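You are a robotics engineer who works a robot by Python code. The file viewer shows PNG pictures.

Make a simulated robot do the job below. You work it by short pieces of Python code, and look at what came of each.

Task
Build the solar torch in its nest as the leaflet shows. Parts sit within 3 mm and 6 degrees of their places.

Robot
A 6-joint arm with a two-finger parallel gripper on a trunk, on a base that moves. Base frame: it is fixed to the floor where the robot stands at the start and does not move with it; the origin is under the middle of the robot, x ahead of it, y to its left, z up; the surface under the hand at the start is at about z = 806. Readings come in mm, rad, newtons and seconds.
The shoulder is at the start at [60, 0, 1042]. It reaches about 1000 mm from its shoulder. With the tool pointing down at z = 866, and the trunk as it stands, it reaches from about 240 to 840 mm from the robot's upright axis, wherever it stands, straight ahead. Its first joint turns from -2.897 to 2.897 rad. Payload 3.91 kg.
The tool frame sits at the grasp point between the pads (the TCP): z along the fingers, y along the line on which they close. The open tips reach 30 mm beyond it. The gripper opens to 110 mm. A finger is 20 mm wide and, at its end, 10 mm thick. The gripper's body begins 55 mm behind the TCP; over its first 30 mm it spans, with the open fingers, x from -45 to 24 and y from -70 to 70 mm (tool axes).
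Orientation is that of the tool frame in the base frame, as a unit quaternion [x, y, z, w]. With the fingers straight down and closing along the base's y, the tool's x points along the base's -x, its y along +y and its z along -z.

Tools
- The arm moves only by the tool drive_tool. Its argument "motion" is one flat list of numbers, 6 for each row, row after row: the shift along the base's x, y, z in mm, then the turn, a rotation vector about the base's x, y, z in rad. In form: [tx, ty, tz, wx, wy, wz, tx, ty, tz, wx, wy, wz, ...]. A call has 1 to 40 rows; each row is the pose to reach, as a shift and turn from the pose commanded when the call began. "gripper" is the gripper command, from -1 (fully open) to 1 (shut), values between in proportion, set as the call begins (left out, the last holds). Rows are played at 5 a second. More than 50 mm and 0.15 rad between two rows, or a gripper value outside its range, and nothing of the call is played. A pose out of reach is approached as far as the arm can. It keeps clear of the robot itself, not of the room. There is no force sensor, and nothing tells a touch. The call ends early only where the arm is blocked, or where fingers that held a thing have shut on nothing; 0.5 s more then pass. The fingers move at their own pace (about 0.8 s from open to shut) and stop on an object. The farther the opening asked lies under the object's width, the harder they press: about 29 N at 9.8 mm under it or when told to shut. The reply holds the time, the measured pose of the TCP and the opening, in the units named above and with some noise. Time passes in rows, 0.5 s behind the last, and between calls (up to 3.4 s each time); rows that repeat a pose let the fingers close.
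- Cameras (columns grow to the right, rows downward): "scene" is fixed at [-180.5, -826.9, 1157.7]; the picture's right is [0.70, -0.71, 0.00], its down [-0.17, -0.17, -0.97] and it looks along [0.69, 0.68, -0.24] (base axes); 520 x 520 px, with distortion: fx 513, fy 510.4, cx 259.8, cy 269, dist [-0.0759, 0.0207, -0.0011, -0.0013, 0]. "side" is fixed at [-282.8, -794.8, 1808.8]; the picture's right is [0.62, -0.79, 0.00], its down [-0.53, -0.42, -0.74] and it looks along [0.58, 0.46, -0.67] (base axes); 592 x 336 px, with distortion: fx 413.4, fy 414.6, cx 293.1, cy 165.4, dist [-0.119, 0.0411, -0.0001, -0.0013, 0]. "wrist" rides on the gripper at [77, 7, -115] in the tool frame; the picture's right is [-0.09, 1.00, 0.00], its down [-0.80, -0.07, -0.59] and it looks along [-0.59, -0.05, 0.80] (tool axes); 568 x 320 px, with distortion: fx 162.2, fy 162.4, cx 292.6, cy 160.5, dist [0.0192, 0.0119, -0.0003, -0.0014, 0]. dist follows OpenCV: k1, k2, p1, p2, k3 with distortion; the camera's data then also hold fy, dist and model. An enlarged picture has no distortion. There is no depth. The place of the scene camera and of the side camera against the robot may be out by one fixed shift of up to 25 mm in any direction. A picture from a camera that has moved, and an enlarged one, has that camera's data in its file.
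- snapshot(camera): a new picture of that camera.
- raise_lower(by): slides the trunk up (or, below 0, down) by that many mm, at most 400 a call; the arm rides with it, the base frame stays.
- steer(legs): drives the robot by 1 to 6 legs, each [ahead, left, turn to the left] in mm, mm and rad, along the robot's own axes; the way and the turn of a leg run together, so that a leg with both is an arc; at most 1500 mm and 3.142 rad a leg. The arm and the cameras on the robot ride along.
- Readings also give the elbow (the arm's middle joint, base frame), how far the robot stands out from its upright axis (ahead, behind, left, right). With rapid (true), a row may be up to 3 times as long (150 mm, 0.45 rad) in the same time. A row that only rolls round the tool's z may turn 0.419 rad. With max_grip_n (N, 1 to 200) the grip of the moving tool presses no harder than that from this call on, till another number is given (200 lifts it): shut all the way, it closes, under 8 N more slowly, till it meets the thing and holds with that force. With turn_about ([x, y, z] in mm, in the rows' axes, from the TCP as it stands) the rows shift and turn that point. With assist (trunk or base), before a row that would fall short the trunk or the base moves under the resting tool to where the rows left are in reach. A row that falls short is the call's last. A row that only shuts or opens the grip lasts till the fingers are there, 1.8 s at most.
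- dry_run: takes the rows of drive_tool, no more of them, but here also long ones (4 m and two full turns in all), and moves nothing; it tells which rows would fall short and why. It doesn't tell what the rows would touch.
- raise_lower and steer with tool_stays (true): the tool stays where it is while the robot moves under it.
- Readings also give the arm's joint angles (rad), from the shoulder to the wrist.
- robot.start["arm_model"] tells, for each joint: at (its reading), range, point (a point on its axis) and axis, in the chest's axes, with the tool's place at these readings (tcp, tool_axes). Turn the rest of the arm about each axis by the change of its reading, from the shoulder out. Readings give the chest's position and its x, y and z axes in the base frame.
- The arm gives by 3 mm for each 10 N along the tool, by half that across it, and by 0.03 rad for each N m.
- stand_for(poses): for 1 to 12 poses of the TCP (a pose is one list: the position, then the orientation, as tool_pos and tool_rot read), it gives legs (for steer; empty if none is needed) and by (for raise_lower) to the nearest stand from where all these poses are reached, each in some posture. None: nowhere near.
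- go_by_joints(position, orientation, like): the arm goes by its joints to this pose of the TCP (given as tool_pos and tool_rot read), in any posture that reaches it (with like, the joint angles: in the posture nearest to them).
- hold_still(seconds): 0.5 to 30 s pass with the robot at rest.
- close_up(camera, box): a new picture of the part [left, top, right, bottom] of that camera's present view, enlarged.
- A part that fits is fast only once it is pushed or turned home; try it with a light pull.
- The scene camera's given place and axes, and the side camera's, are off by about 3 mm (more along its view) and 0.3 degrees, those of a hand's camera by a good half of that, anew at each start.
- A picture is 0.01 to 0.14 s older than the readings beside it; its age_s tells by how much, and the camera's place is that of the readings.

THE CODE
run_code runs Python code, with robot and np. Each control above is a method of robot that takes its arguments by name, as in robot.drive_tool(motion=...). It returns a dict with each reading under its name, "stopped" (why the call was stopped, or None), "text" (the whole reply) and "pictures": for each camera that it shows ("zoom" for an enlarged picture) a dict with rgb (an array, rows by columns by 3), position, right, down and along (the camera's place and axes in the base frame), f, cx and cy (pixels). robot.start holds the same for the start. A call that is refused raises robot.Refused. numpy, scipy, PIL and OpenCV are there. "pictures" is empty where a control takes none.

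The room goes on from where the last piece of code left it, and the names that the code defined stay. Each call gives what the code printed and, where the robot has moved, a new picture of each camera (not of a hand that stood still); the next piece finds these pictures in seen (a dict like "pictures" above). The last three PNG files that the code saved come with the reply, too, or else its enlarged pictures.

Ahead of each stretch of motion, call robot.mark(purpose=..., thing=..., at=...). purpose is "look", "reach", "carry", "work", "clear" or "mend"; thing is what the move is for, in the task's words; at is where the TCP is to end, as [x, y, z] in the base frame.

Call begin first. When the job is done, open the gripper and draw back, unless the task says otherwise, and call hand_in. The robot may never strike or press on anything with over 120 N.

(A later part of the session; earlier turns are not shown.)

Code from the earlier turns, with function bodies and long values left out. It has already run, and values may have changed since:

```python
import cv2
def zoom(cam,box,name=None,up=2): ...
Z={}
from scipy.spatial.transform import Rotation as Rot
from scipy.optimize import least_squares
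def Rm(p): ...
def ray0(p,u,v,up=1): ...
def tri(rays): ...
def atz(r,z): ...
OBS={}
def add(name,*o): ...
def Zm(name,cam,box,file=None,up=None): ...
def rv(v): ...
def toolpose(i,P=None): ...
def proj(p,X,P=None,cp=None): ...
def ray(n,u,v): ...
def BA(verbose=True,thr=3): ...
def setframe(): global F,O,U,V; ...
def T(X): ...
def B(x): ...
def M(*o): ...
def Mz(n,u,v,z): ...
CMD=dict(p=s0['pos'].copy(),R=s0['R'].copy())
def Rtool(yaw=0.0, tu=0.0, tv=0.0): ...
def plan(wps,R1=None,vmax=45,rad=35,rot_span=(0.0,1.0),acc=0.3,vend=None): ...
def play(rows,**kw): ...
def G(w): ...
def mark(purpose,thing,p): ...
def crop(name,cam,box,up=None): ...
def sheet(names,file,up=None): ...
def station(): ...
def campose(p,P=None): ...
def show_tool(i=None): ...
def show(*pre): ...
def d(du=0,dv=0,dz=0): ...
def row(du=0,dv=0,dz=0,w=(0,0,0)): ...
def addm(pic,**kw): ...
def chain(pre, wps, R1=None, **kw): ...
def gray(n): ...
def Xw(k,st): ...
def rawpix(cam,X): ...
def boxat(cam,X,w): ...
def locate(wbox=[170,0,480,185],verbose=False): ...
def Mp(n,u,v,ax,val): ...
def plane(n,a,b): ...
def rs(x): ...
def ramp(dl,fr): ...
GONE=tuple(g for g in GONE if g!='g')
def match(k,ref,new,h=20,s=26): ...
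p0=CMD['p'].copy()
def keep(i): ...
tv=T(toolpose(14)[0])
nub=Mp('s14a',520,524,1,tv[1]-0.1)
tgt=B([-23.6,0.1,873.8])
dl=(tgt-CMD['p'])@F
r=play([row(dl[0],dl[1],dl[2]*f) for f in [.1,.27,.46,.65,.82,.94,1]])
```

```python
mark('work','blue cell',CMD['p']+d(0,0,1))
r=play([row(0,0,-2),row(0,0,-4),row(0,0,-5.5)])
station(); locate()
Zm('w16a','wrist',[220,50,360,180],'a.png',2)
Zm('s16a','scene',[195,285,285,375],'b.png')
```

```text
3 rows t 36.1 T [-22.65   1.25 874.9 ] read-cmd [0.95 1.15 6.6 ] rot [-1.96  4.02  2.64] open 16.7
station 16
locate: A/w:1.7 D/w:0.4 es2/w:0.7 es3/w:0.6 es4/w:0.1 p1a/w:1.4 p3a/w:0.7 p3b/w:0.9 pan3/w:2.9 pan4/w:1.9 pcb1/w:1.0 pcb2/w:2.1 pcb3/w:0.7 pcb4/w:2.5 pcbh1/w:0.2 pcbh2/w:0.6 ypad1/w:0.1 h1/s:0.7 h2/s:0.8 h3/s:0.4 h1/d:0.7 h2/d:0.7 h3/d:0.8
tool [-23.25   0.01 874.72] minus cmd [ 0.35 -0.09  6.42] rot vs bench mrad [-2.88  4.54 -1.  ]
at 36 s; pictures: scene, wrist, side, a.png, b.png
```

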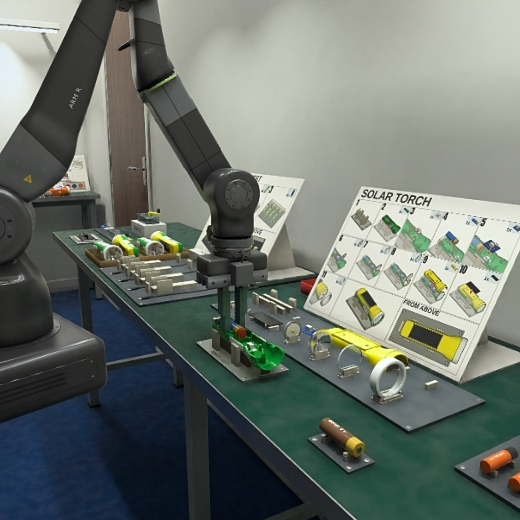

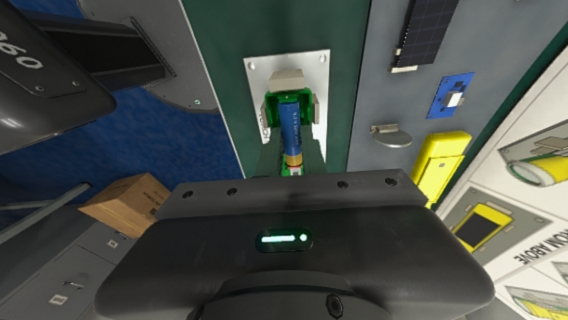

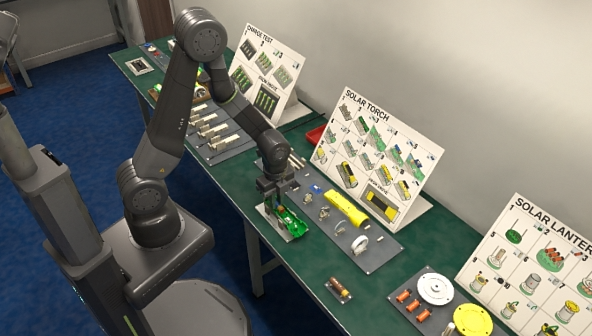

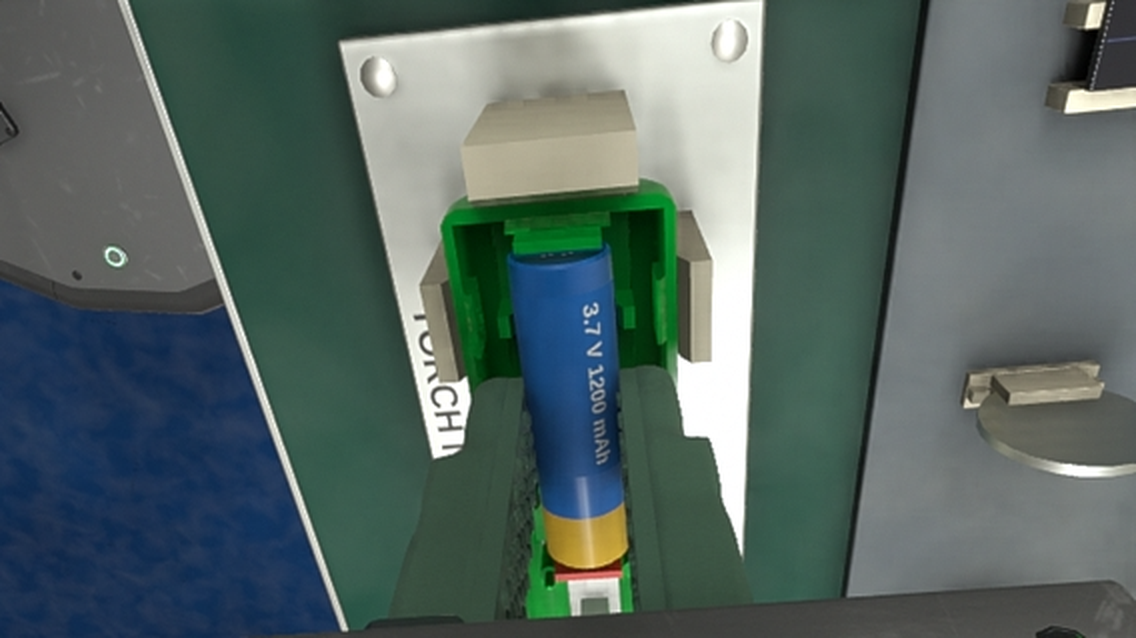

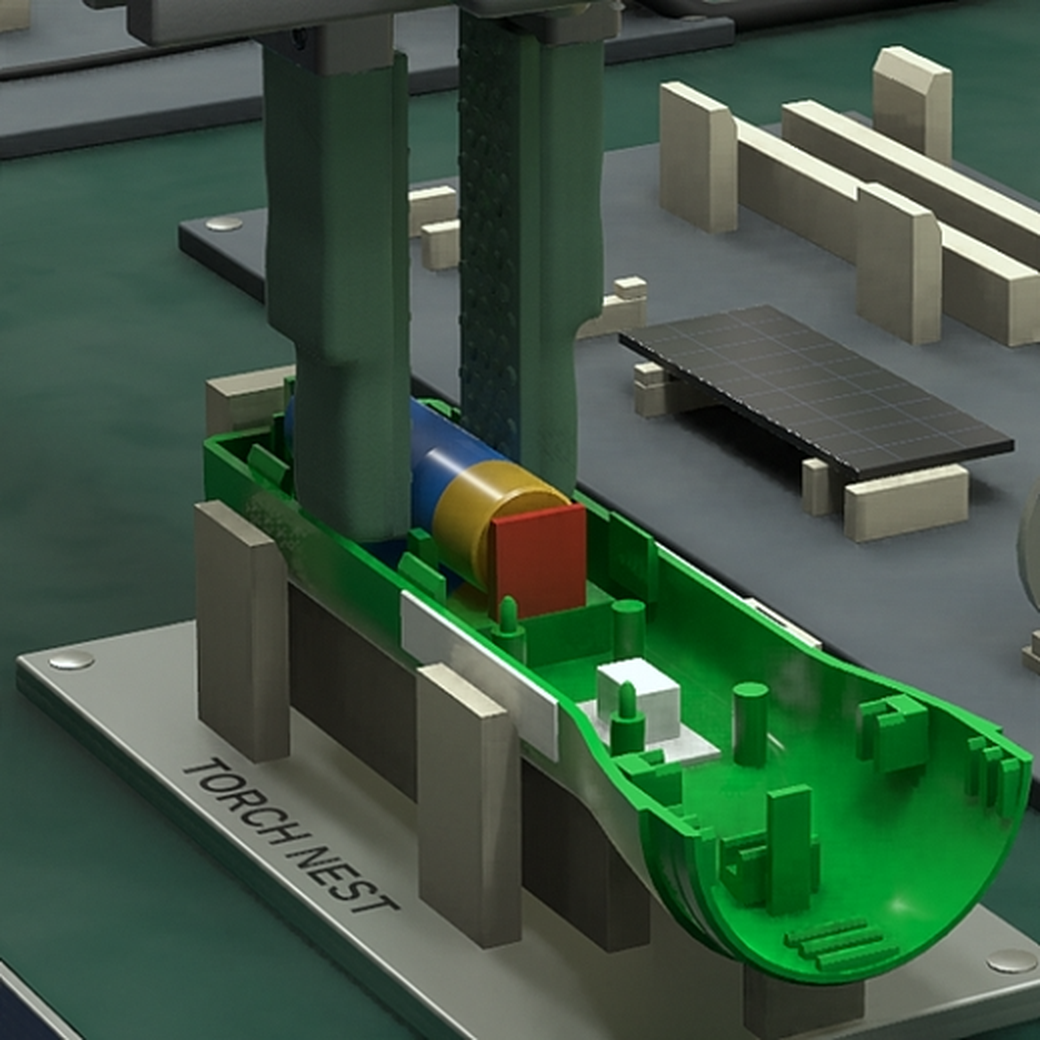

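```python
def shift(a,b,x,y,h=22,s=30):
    g0,g1=gray(a),gray(b); t=g0[y-h:y+h+1,x-h:x+h+1]; win=cv2.getRectSubPix(g1,(2*(h+s)+1,2*(h+s)+1),(float(x),float(y)))
    m=cv2.matchTemplate(win,t,cv2.TM_CCOEFF_NORMED); _,q,_,(xx,yy)=cv2.minMaxLoc(m); return (xx-s,yy-s,round(q,2))
mark('work','blue cell',CMD['p']+d(0,0,7.3))
r=play([row(0,0,3.5),row(0,0,6),row(0,0,7.3)])
station(); locate()
Zm('s17a','scene',[195,285,285,375],'b.png')
print('red',shift('s16a','s17a',570,590),'head',shift('s16a','s17a',790,800),'tail',shift('s16a','s17a',240,470,12),'cell',shift('s16a','s17a',470,480))
```

```text
3 rows t 37.0 T [-23.92  -0.54 876.4 ] read-cmd [-0.32 -0.64  0.8 ] rot [-4.39  0.84 -0.17] open 16.7
station 17
locate: A/w:2.1 D/w:0.6 es2/w:1.1 es3/w:0.4 es4/w:0.3 p1a/w:1.1 p3a/w:1.5 p3b/w:0.8 pan3/w:3.0 pan4/w:2.0 pcb1/w:0.8 pcb2/w:2.1 pcb3/w:0.5 pcb4/w:1.0 pcbh1/w:0.2 pcbh2/w:1.3 ypad1/w:0.5 h1/s:0.7 h2/s:0.5 h3/s:0.5 h1/d:0.9 h2/d:0.7 h3/d:1.0
tool [-23.47  -0.07 876.57] minus cmd [ 0.13 -0.17  0.97] rot vs bench mrad [-5.28  2.01 -1.31]
red (-2, -14, 0.99) head (-1, -18, 0.98) tail (-2, -11, 0.98) cell (-1, -12, 1.0)
at 37 s; pictures: scene, wrist, side, b.png
```

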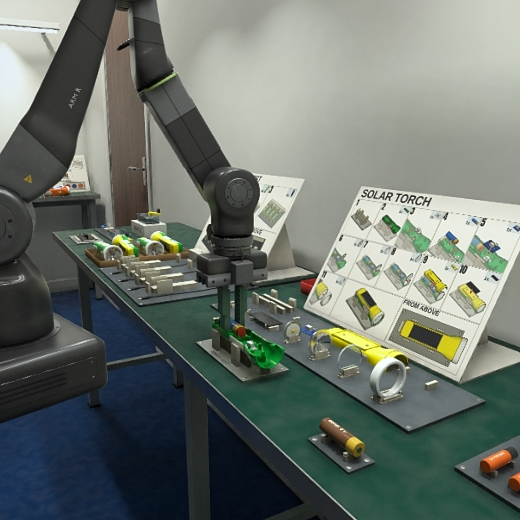

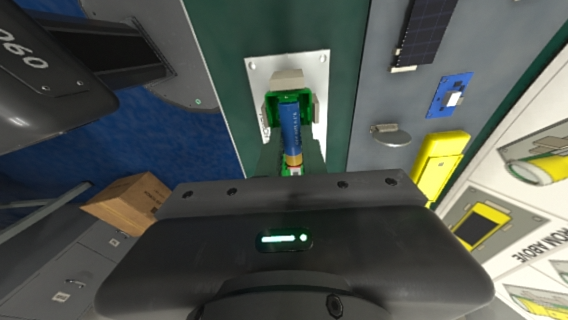

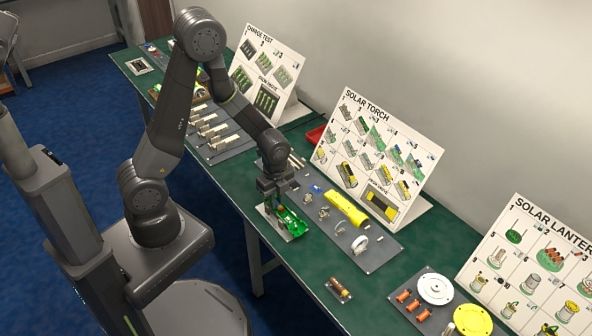

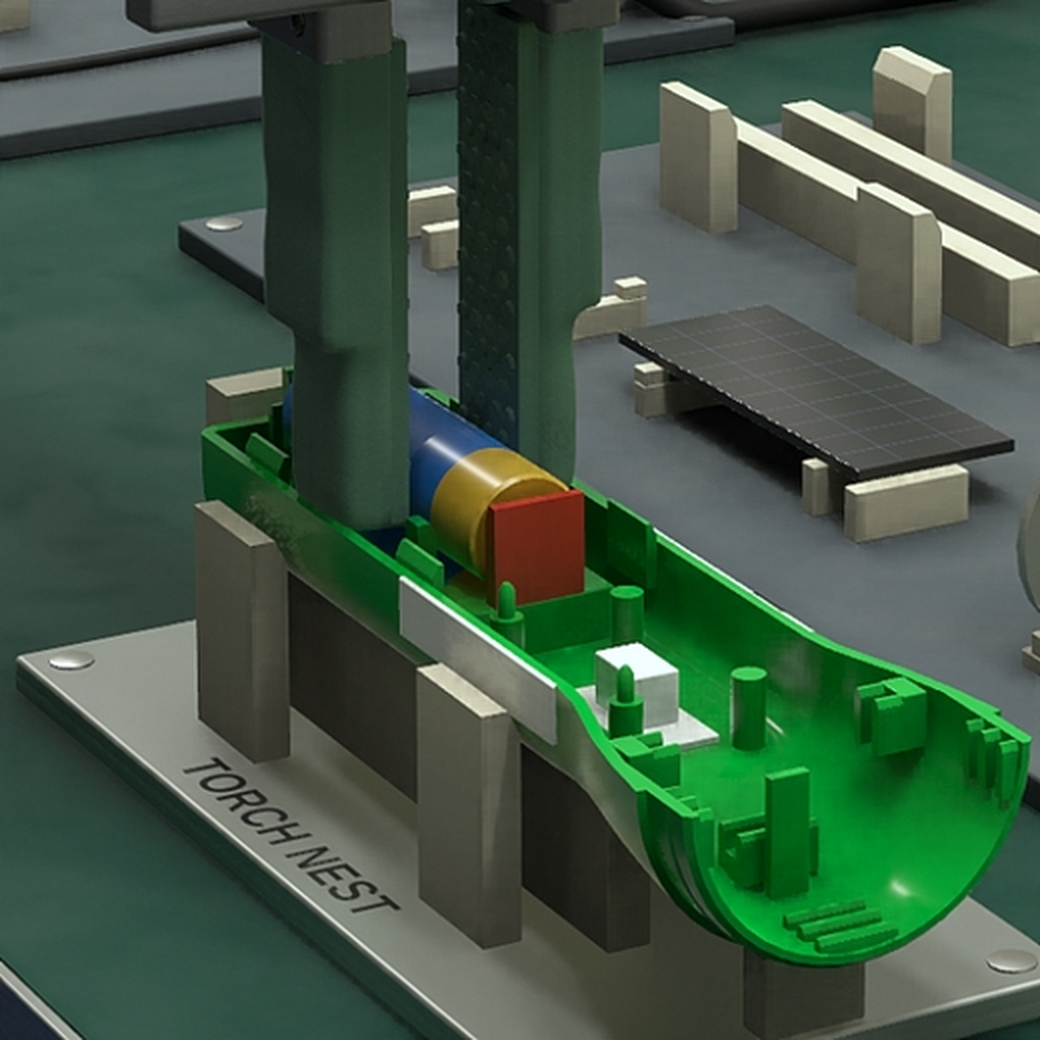

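```python
mark('clear','blue cell',CMD['p']+d(0,0,-1.8))
r=play([row(0,0,-1.8)]*3,gripper=G(22.5))
station()
Zm('s18a','scene',[195,285,285,375],'b.png')
print('red',shift('s16a','s18a',570,590),'head',shift('s16a','s18a',790,800),'tail',shift('s16a','s18a',240,470,12),'cell',shift('s16a','s18a',470,480))
print('box',M(('s_shell',924,695),('d_shell',1216,816)),M(('s_shell',964,687),('d_shell',1249,799)),M(('s_shell',1009,711),('d_shell',1292,837)),M(('s_shell',970,720),('d_shell',1258,857)))
show('pcb')
```

```text
3 rows t 37.7 T [-23.67   0.04 876.4 ] read-cmd [-0.07 -0.06  2.6 ] rot [-4.02 -1.96 -0.17] open 23.0
station 18
red (11, -3, 0.99) head (14, -4, 0.98) tail (8, -1, 0.98) cell (8, -2, 1.0)
box (array([-39.37, 163.83, 816.14]), [0.13, 0.13]) (array([-39.12, 171.78, 816.2 ]), [0.11, 0.11]) (array([-26.37, 171.97, 816.05]), [0.17, 0.17]) (array([-25.93, 163.51, 816.14]), [0.03, 0.03])
pcb1 [-54.33 154.64 806.48]; pcb2 [-55.22 181.51 806.55]; pcb3 [-11.34 183.04 806.55]; pcb4 [-10.45 156.58 806.47]; pcbh1 [-50.52 158.75 806.57]; pcbh2 [-14.6  159.71 806.68];
at 38 s; pictures: scene, wrist, side, b.png
```

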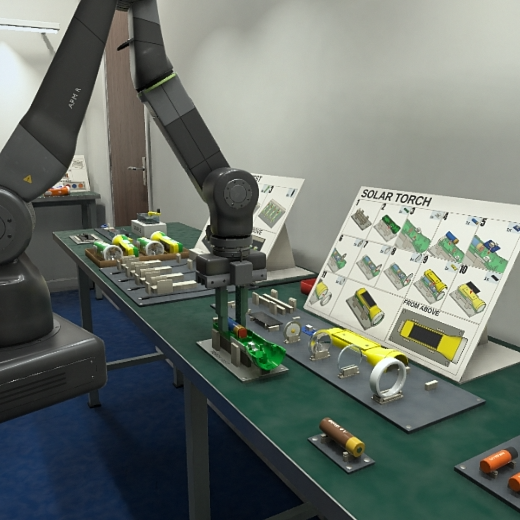

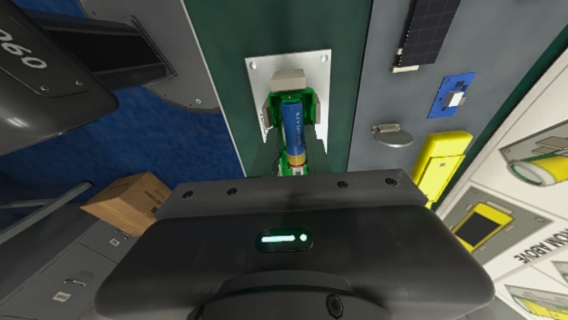

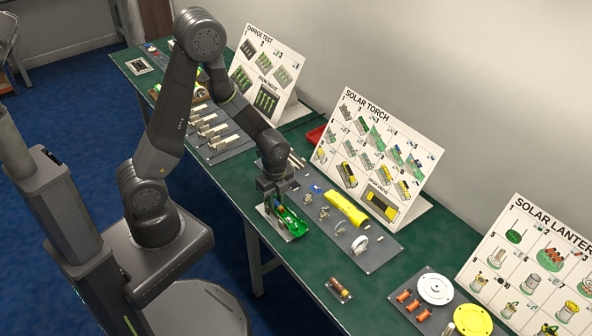

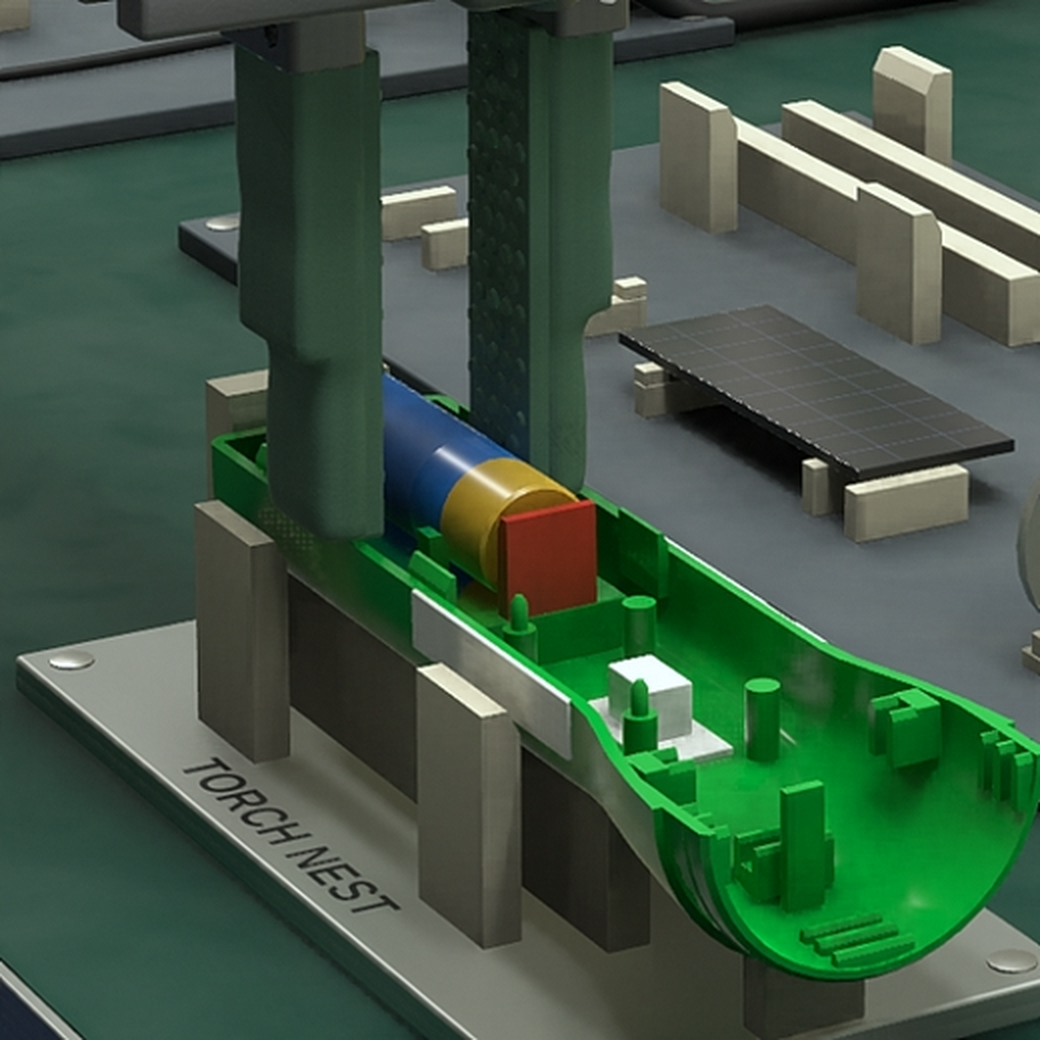

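```python
tgt=B([-32.7,167.8,860]); p0=CMD['p'].copy()
mark('reach','blue circuit board',B([-32.7,167.8,840.8]))
r=play(plan([p0+d(0,0,42),tgt+d(0,0,45),tgt],Rtool(2.0),rad=[24,28],rot_span=(0.2,0.8)))
station(); locate([100,0,420,185])
Zm('w19a','wrist',[190,65,390,180],'a.png',3)
Zm('s19a','scene',[262,275,349,362],'b.png')
Zm('d19a','side',[270,160,370,217],'c.png',2)
```

```text
9 rows t 39.8 T [-30.82 167.36 861.7 ] read-cmd [ 1.88 -0.44  1.7 ] rot [ 2.8   0.42 -5.08] open 22.2
station 19
locate: D/w:5.6 pan3/w:6.0 pan4/w:8.3 h1/s:0.5 h2/s:0.5 h3/s:0.2 h1/d:0.9 h2/d:0.6 h3/d:0.9
tool [-31.4  167.57 862.67] minus cmd [ 1.3  -0.23  2.67] rot vs bench mrad [ 0.8   5.6  30.95]
at 40 s; pictures: scene, wrist, side, a.png, b.png, c.png
```

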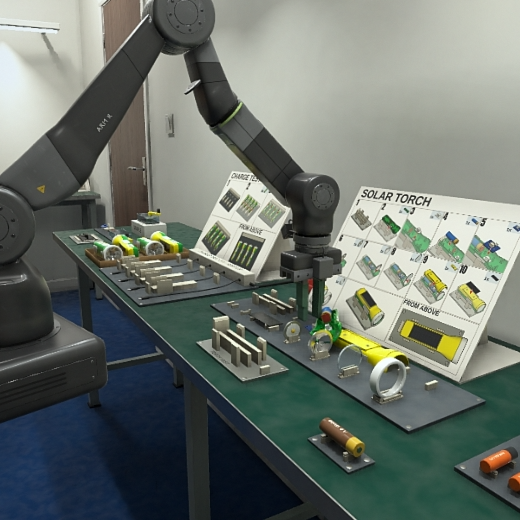

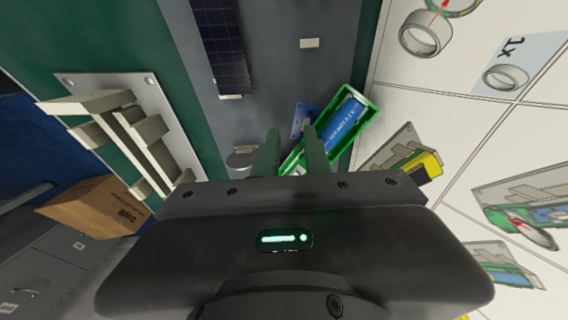

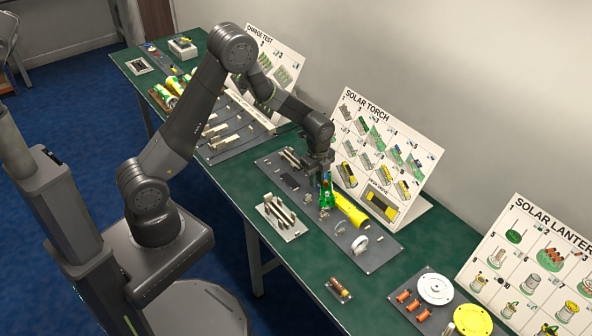

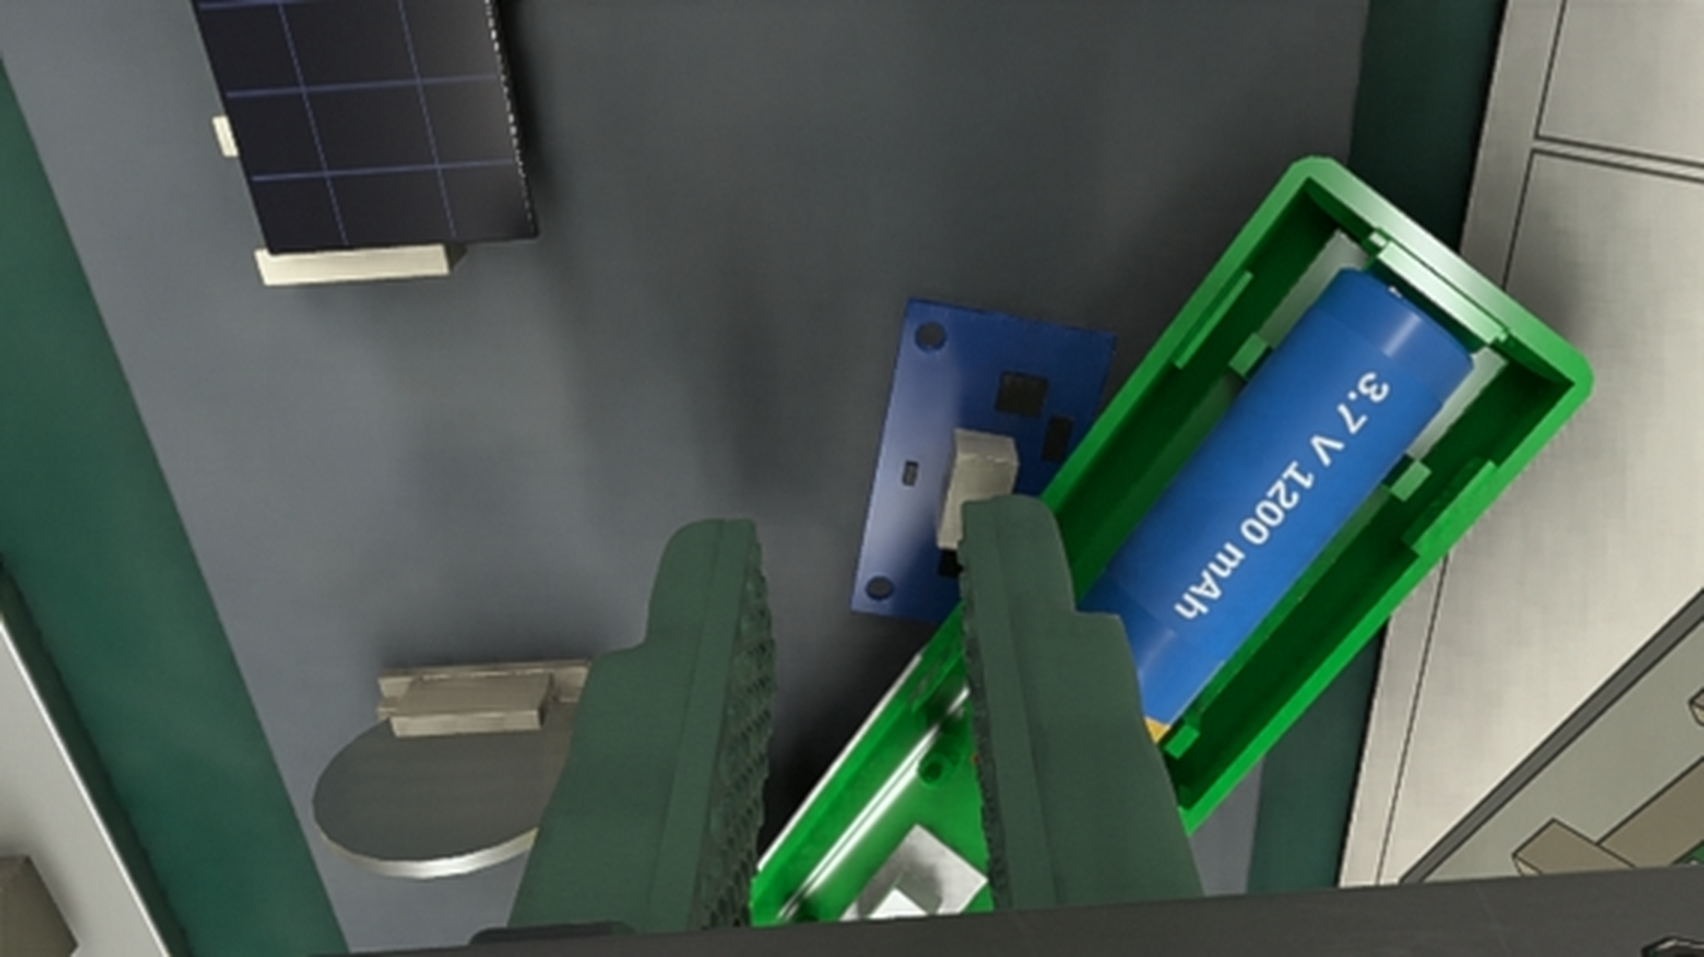

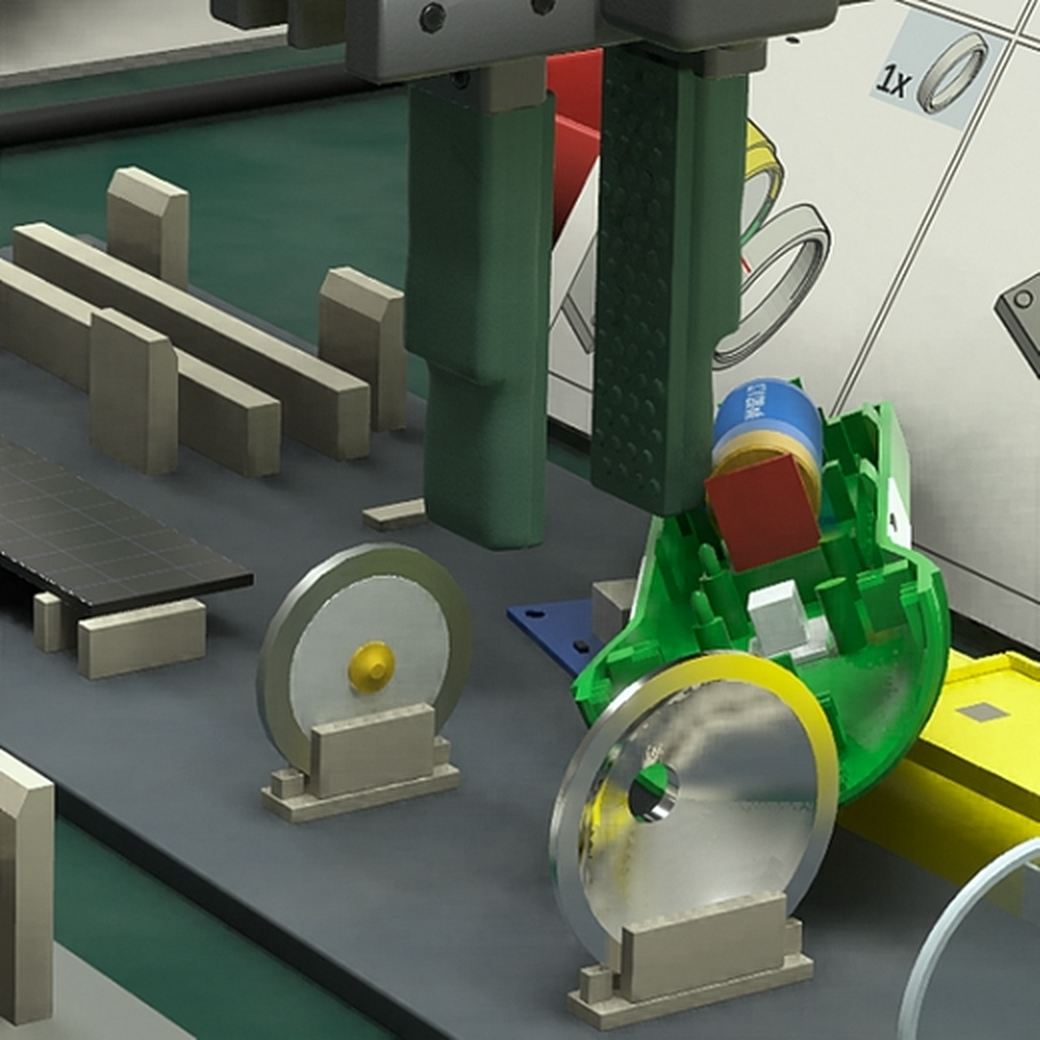

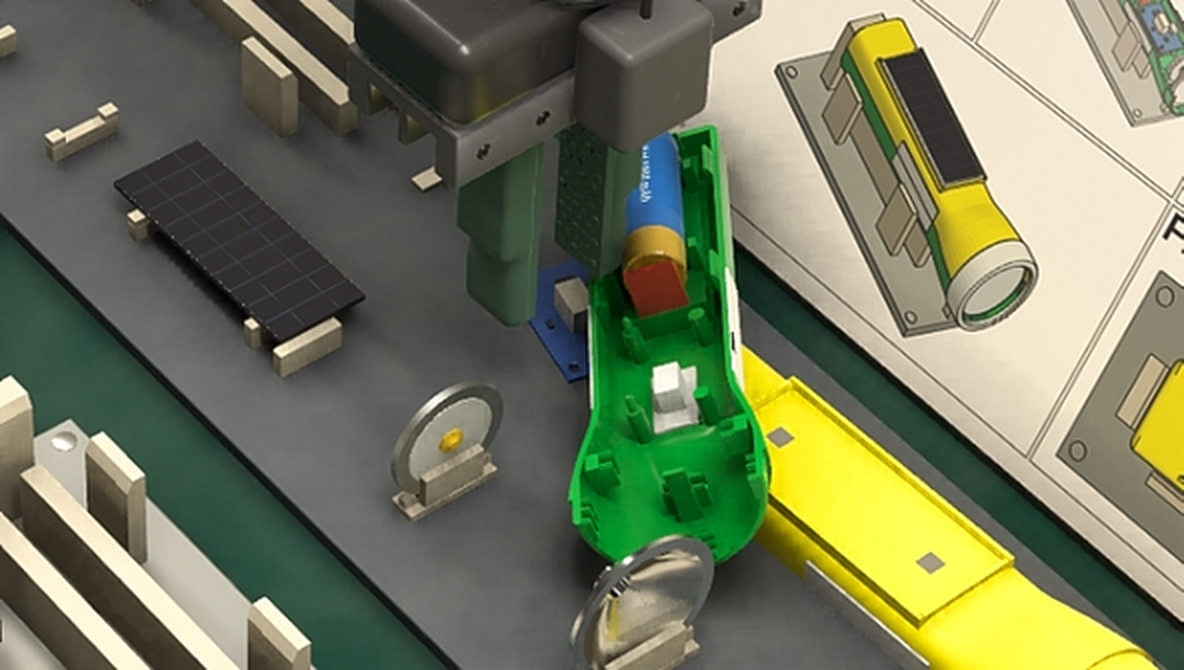

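```python
SH=dict(post1=(18.7,9.8,841),post2=(54.7,9.8,841),pin1=(18.7,-9.8,846.2),pin2=(54.7,-9.8,846.2),redn=(11.3,-7.7,855),redf=(11.3,7.7,855),tin=(-63.0,-18.4,845.5),tif=(-63.0,18.4,845.5),headf=(101.5,26.5,845.5))
print(Mz('w4a',694,235,845.5),Mz('w4a',974,204,845.5),M(('s12n',945,541),('d12n',857,446)))
def fitbody(model,obs,x0,c=(0,0,845.5)):
    def res(x):
        R=rv(x[3:]); return np.concatenate([proj(n,B(x[:3]+R@(np.array(model[k])-c)))-[u,v] for k,n,u,v in obs])
    s=least_squares(res,x0,loss='soft_l1',f_scale=2)
    print('res',np.round(s.fun,1)); print('pos',s.x[:3],'yaw pitch roll',Rot.from_rotvec(s.x[3:]).as_euler('ZYX',degrees=True))
    return s.x
x=fitbody(SH,[('pin1','s19a',705,545),('pin2','s19a',697,591),('redn','s19a',707,483),('redf','s19a',793,455),('post1','d19a',696,313),('post2','d19a',702,392),('pin1','d19a',626,318),('pin2','d19a',630,396),('redn','d19a',624,273),('redf','d19a',674,264),('tin','w19a',1308,178),('tif','w19a',1572,383)],[-20,195,835,0,0,-0.6])
R=rv(x[3:]); t,Rt=toolpose(19)
for sx in (-10,10):
  for y in (11.1,21.1): print('far finger tip in shell frame',R.T@(T(t+Rt@[sx,y,30])-x[:3]))
for nm,p in dict(tail_bot_n=(-66,-12,-17),tail_bot_f=(-66,12,-17),tail_rim_f=(-66,20.5,0),head_c=(101,0,0)).items(): print(nm,x[:3]+R@p)
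print('ypad1',M(('s19a',982,712),('d19a',779,437)),'ypad2',Mz('d19a',930,562,822.1)); show('ypad')
print('board',Mz('w19a',929,336,806.5),Mz('w19a',880,587,806.5))
```

```text
[-62.81 -17.17 845.5 ] [-62.96  19.87 845.5 ] (array([102.98,  25.43, 845.74]), [0.49, 0.49])
res [ 0.9  1.6  0.9 -0.2 -4.5 -1.5  2.8 -2.3  1.2  1.9 -0.3  0.1 -0.6  0.7 -1.7 -0.1 -1.7  4.6  0.2 -0.6  0.9 -0.3 -0.7 -0.2]
pos [-12.39 193.91 834.26] yaw pitch roll [-38.81  -8.88  20.57]
far finger tip in shell frame [  1.64 -17.15   4.39]
far finger tip in shell frame [-4.78 -9.68  2.67]
far finger tip in shell frame [-13.35 -28.46  11.26]
far finger tip in shell frame [-19.77 -21.     9.54]
tail_bot_n [-64.08 228.73 804.18]
tail_bot_f [-51.01 247.05 812.52]
tail_rim_f [-52.04 250.43 831.19]
head_c [ 65.37 131.37 849.85]
ypad1 (array([ 48.87, 187.81, 822.03]), [0.11, 0.11]) ypad2 [108.69 189.94 822.1 ]
ypad1 [ 48.18 187.49 822.19]; ypad2 [107.99 189.74 822.14]; 
board [-52.23 176.85 806.5 ] [-17.33 168.79 806.5 ]
at 40 s; pictures: none, as the robot has not moved
```

```python
def grasp_pose(x,ug,dz):
    R=rv(x[3:]); return B(x[:3]+R@[ug,0,dz]), F@R@F.T@Rtool()
tgt,R1=grasp_pose(x,6,22+48); p0=CMD['p'].copy()
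rows=plan([p0+d(-4,-5,34),tgt],R1,rad=14,rot_span=(0.38,1),vmax=20)
print(T(tgt),robot.dry_run(motion=[float(a) for a in rows.ravel()])['text'])
mark('mend','green lower shell',grasp_pose(x,6,22)[0])
r=play(rows)
station(); GONE+=('pcb','ypad'); locate([60,0,420,185])
Zm('w20a','wrist',[190,35,390,185],'a.png',3)
Zm('s20a','scene',[270,270,362,362],'b.png')
Zm('d20a','side',[275,163,375,220],'c.png',2)
```

```text
[-31.07 177.36 899.94] every row is in reach
10 rows t 42.2 T [-31.15 178.56 901.  ] read-cmd [-0.08  1.2   1.06] rot [2.71 4.12 0.53] open 22.9
station 20
locate: D/w:1.5 pan1/w:1.3 pan2/w:14.2 pan4/w:6.6 ho3/w:1.1 ho4/w:1.6 h1/s:0.2 h3/s:1.5 h1/d:0.7 h3/d:1.9
tool [-30.14 177.68 900.67] minus cmd [0.93 0.31 0.73] rot vs bench mrad [ 289.92 -265.15 -644.19]
at 42 s; pictures: scene, wrist, side, a.png, b.png, c.png
```

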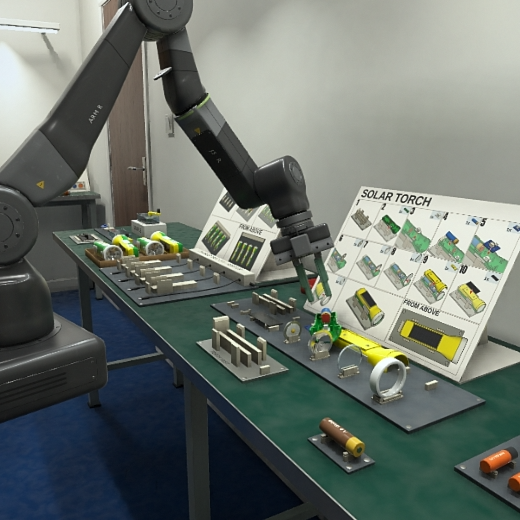

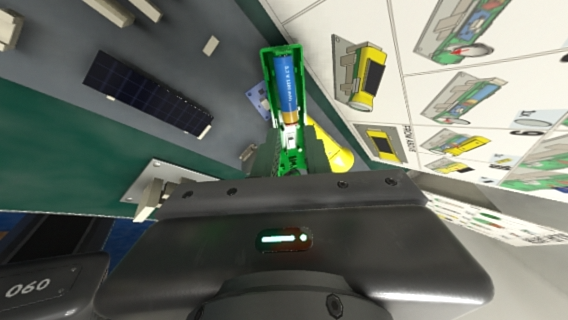

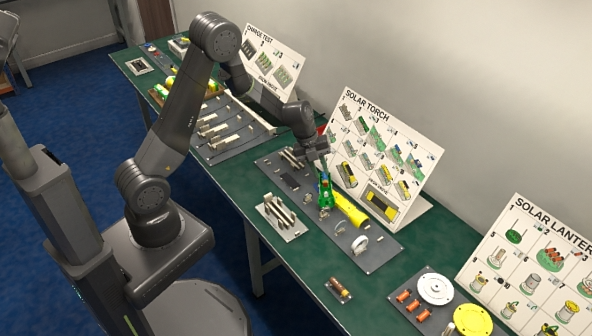

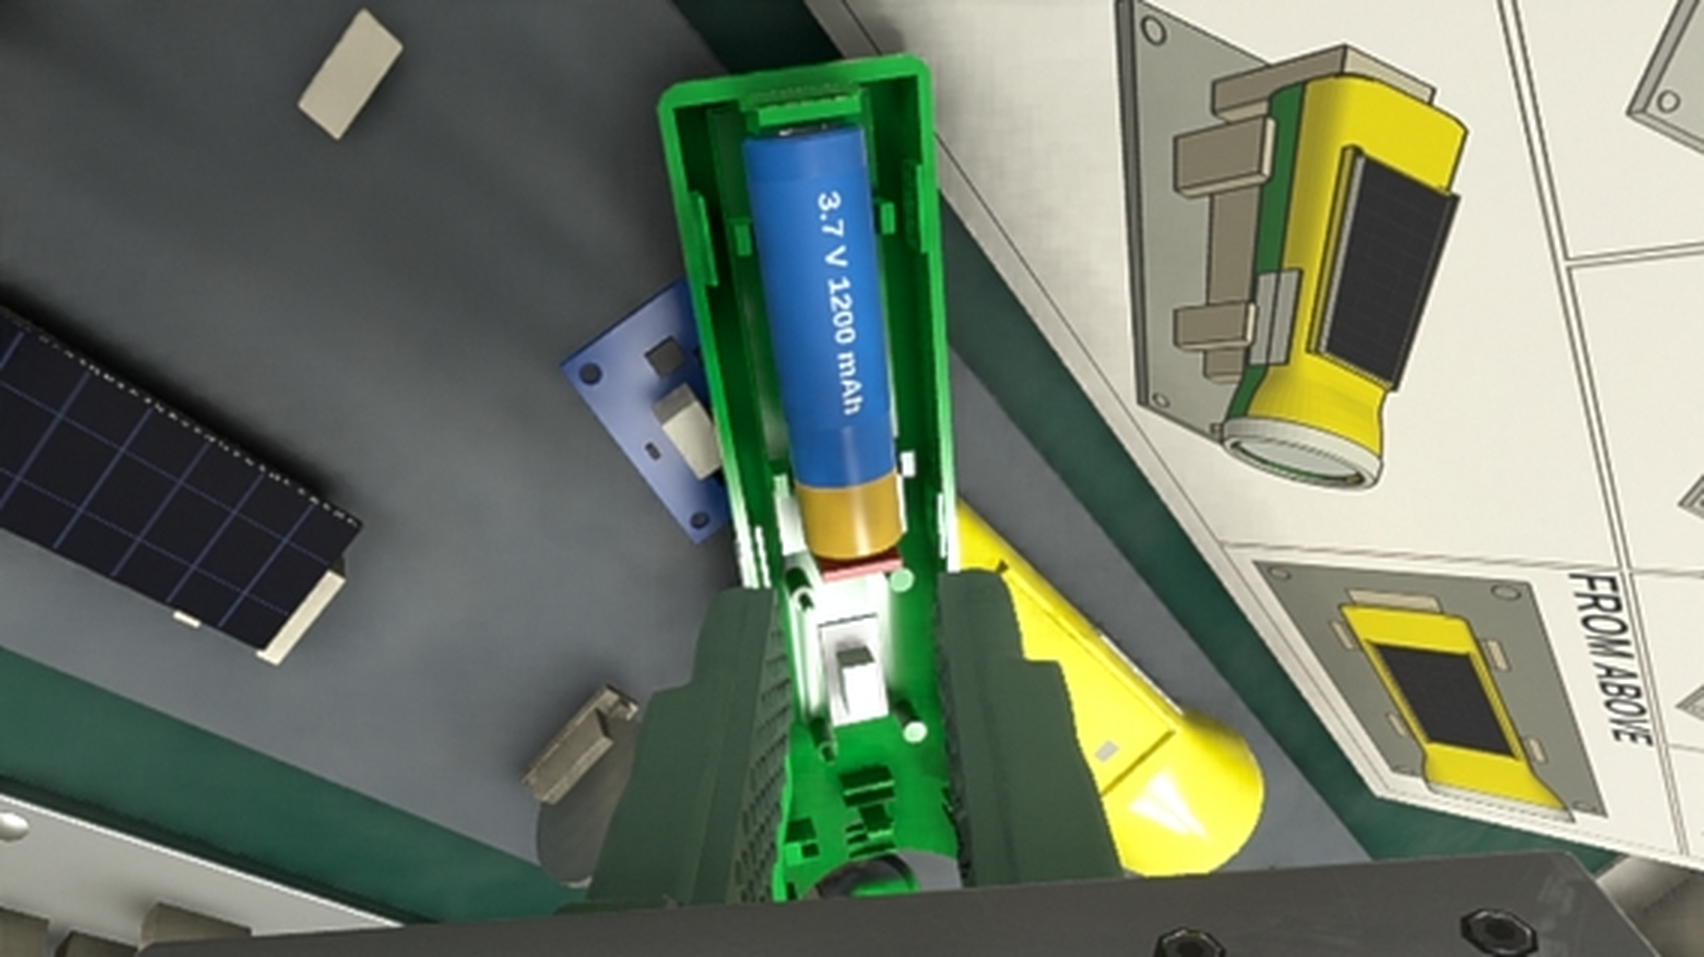

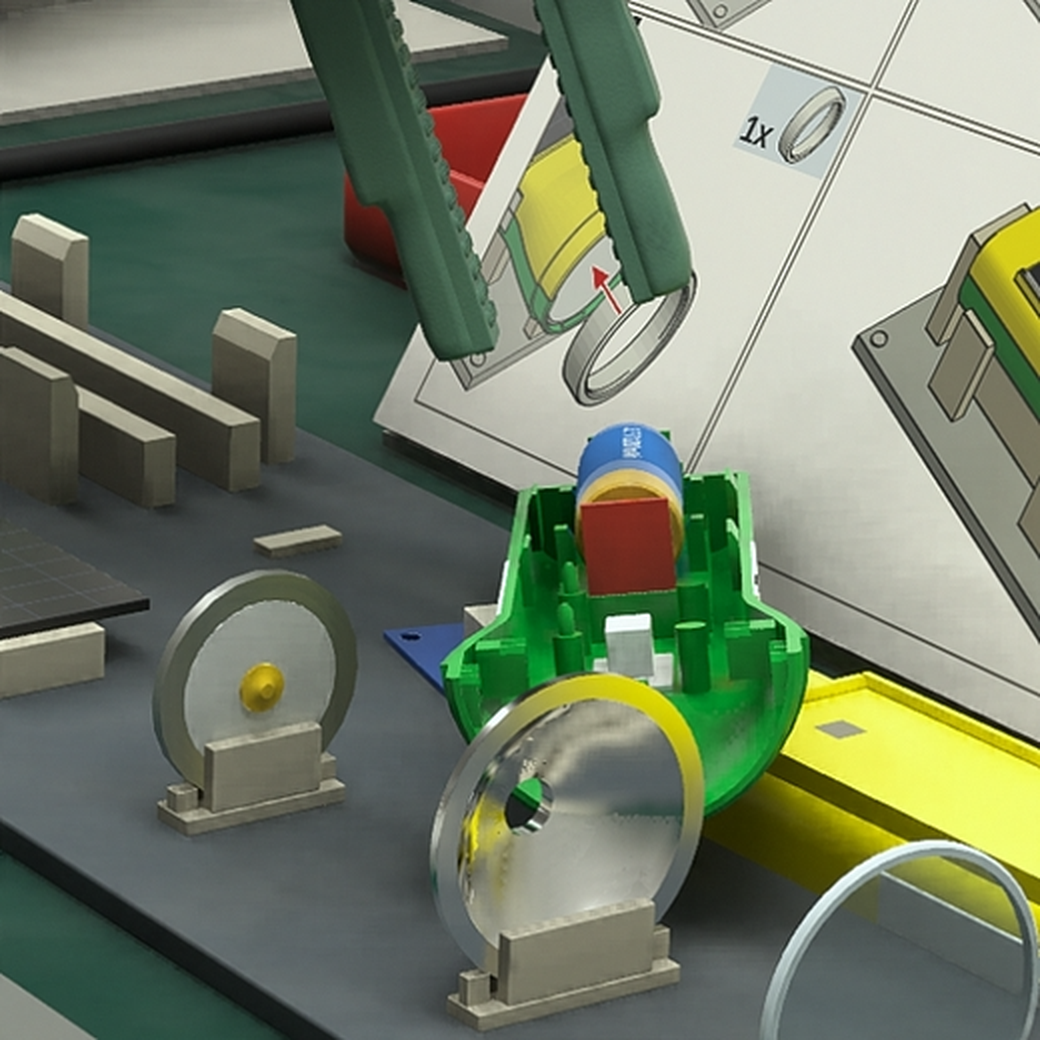

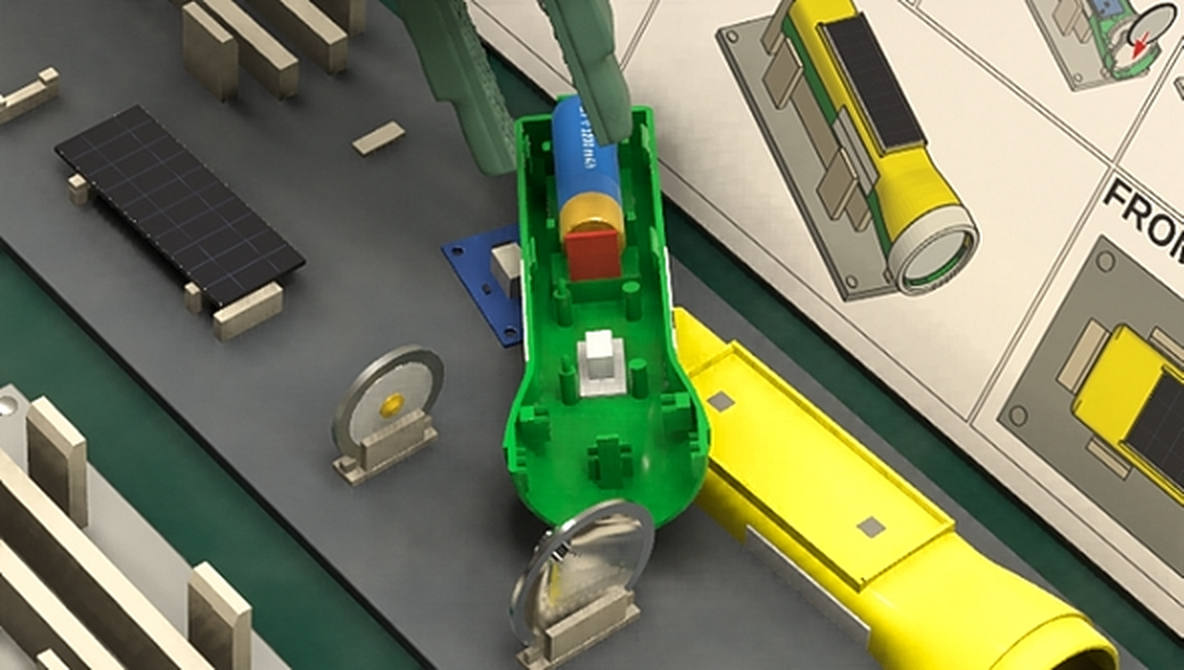

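```python
x=fitbody(SH,[('pin1','s20a',569,561),('pin2','s20a',566,603),('post1','s20a',690,589),('post2','s20a',691,625),('redn','s20a',581,504),('redf','s20a',668,498),('post1','d20a',631,287),('post2','d20a',638,364),('pin1','d20a',560,281),('pin2','d20a',565,358),('redn','d20a',566,234),('redf','d20a',618,230),('tin','w20a',673,108),('tif','w20a',917,76),('post1','w20a',902,579),('post2','w20a',914,731)],x)
R=rv(x[3:])
for ug in (-4,16):
  for y in (-38,-21,21,38): print(ug,y,x[:3]+R@[ug,y,-9])
print('board',Mz('w20a',590,373,806.5),Mz('w20a',699,520,806.5),M(('s20a',409,636),('d20a',458,251),('w20a',590,373)))
print('knob',[R.T@(M(a,b)[0]-x[:3]) for a,b in [(('s20a',606,633),('d20a',588,358)),(('s20a',651,629),('d20a',613,356))]])
```

```text
res [-0.   2.5 -2.  -0.3  0.5 -3.3 -0.7  0.9 -3.2 -1.1  2.4 -2.1  0.7  2.1 -0.1  1.3  1.  -0.8  0.6 -1.8 -1.1  5.1  1.3  4.4  0.4  0.4 -0.5 -1.3 -0.5 -0.6  1.9
  0.2]
pos [-12.76 192.49 833.42] yaw pitch roll [-38.06  -9.51   7.29]
-4 -38 [-36.62 164.74 819.2 ]
-4 -21 [-26.5  178.24 821.33]
-4 21 [ -1.51 211.58 826.58]
-4 38 [  8.61 225.08 828.71]
16 -38 [-21.09 152.58 822.51]
16 -21 [-10.97 166.08 824.63]
16 21 [ 14.02 199.42 829.89]
16 38 [ 24.14 212.92 832.01]
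board [-52.68 176.04 806.5 ] [-17.74 167.14 806.5 ] (array([-52.87, 176.09, 806.92]), [0.18, 0.15, 0.04])
knob [array([47.38, -3.89, -6.05]), array([47.66,  3.21, -5.88])]
at 42 s; pictures: none, as the robot has not moved
```

```python
tgt,R1=grasp_pose(x,8,19.5); pre=grasp_pose(x,8,56)[0]
mark('mend','green lower shell',tgt)
r=play(plan([pre,tgt],R1,rad=10,rot_span=(0,0.45),vmax=13),gripper=G(60))
station(); locate([60,0,420,185])
Zm('w21a','wrist',[190,25,390,185],'a.png',3)
Zm('s21a','scene',[270,270,362,362],'b.png')
```

```text
8 rows t 44.0 T [-11.9  188.62 855.3 ] read-cmd [-1.31  0.98  1.48] rot [-1.32 -0.19  1.35] open 59.7
station 21
locate: pan3/w:3.2 pan4/w:5.9 ho4/w:1.0 h1/s:0.5 h2/s:0.4 h3/s:1.3 h1/d:0.6 h2/d:0.7 h3/d:1.2
tool [-10.64 187.97 855.03] minus cmd [-0.05  0.32  1.21] rot vs bench mrad [  61.46 -207.04 -651.68]
at 44 s; pictures: scene, wrist, side, a.png, b.png
```

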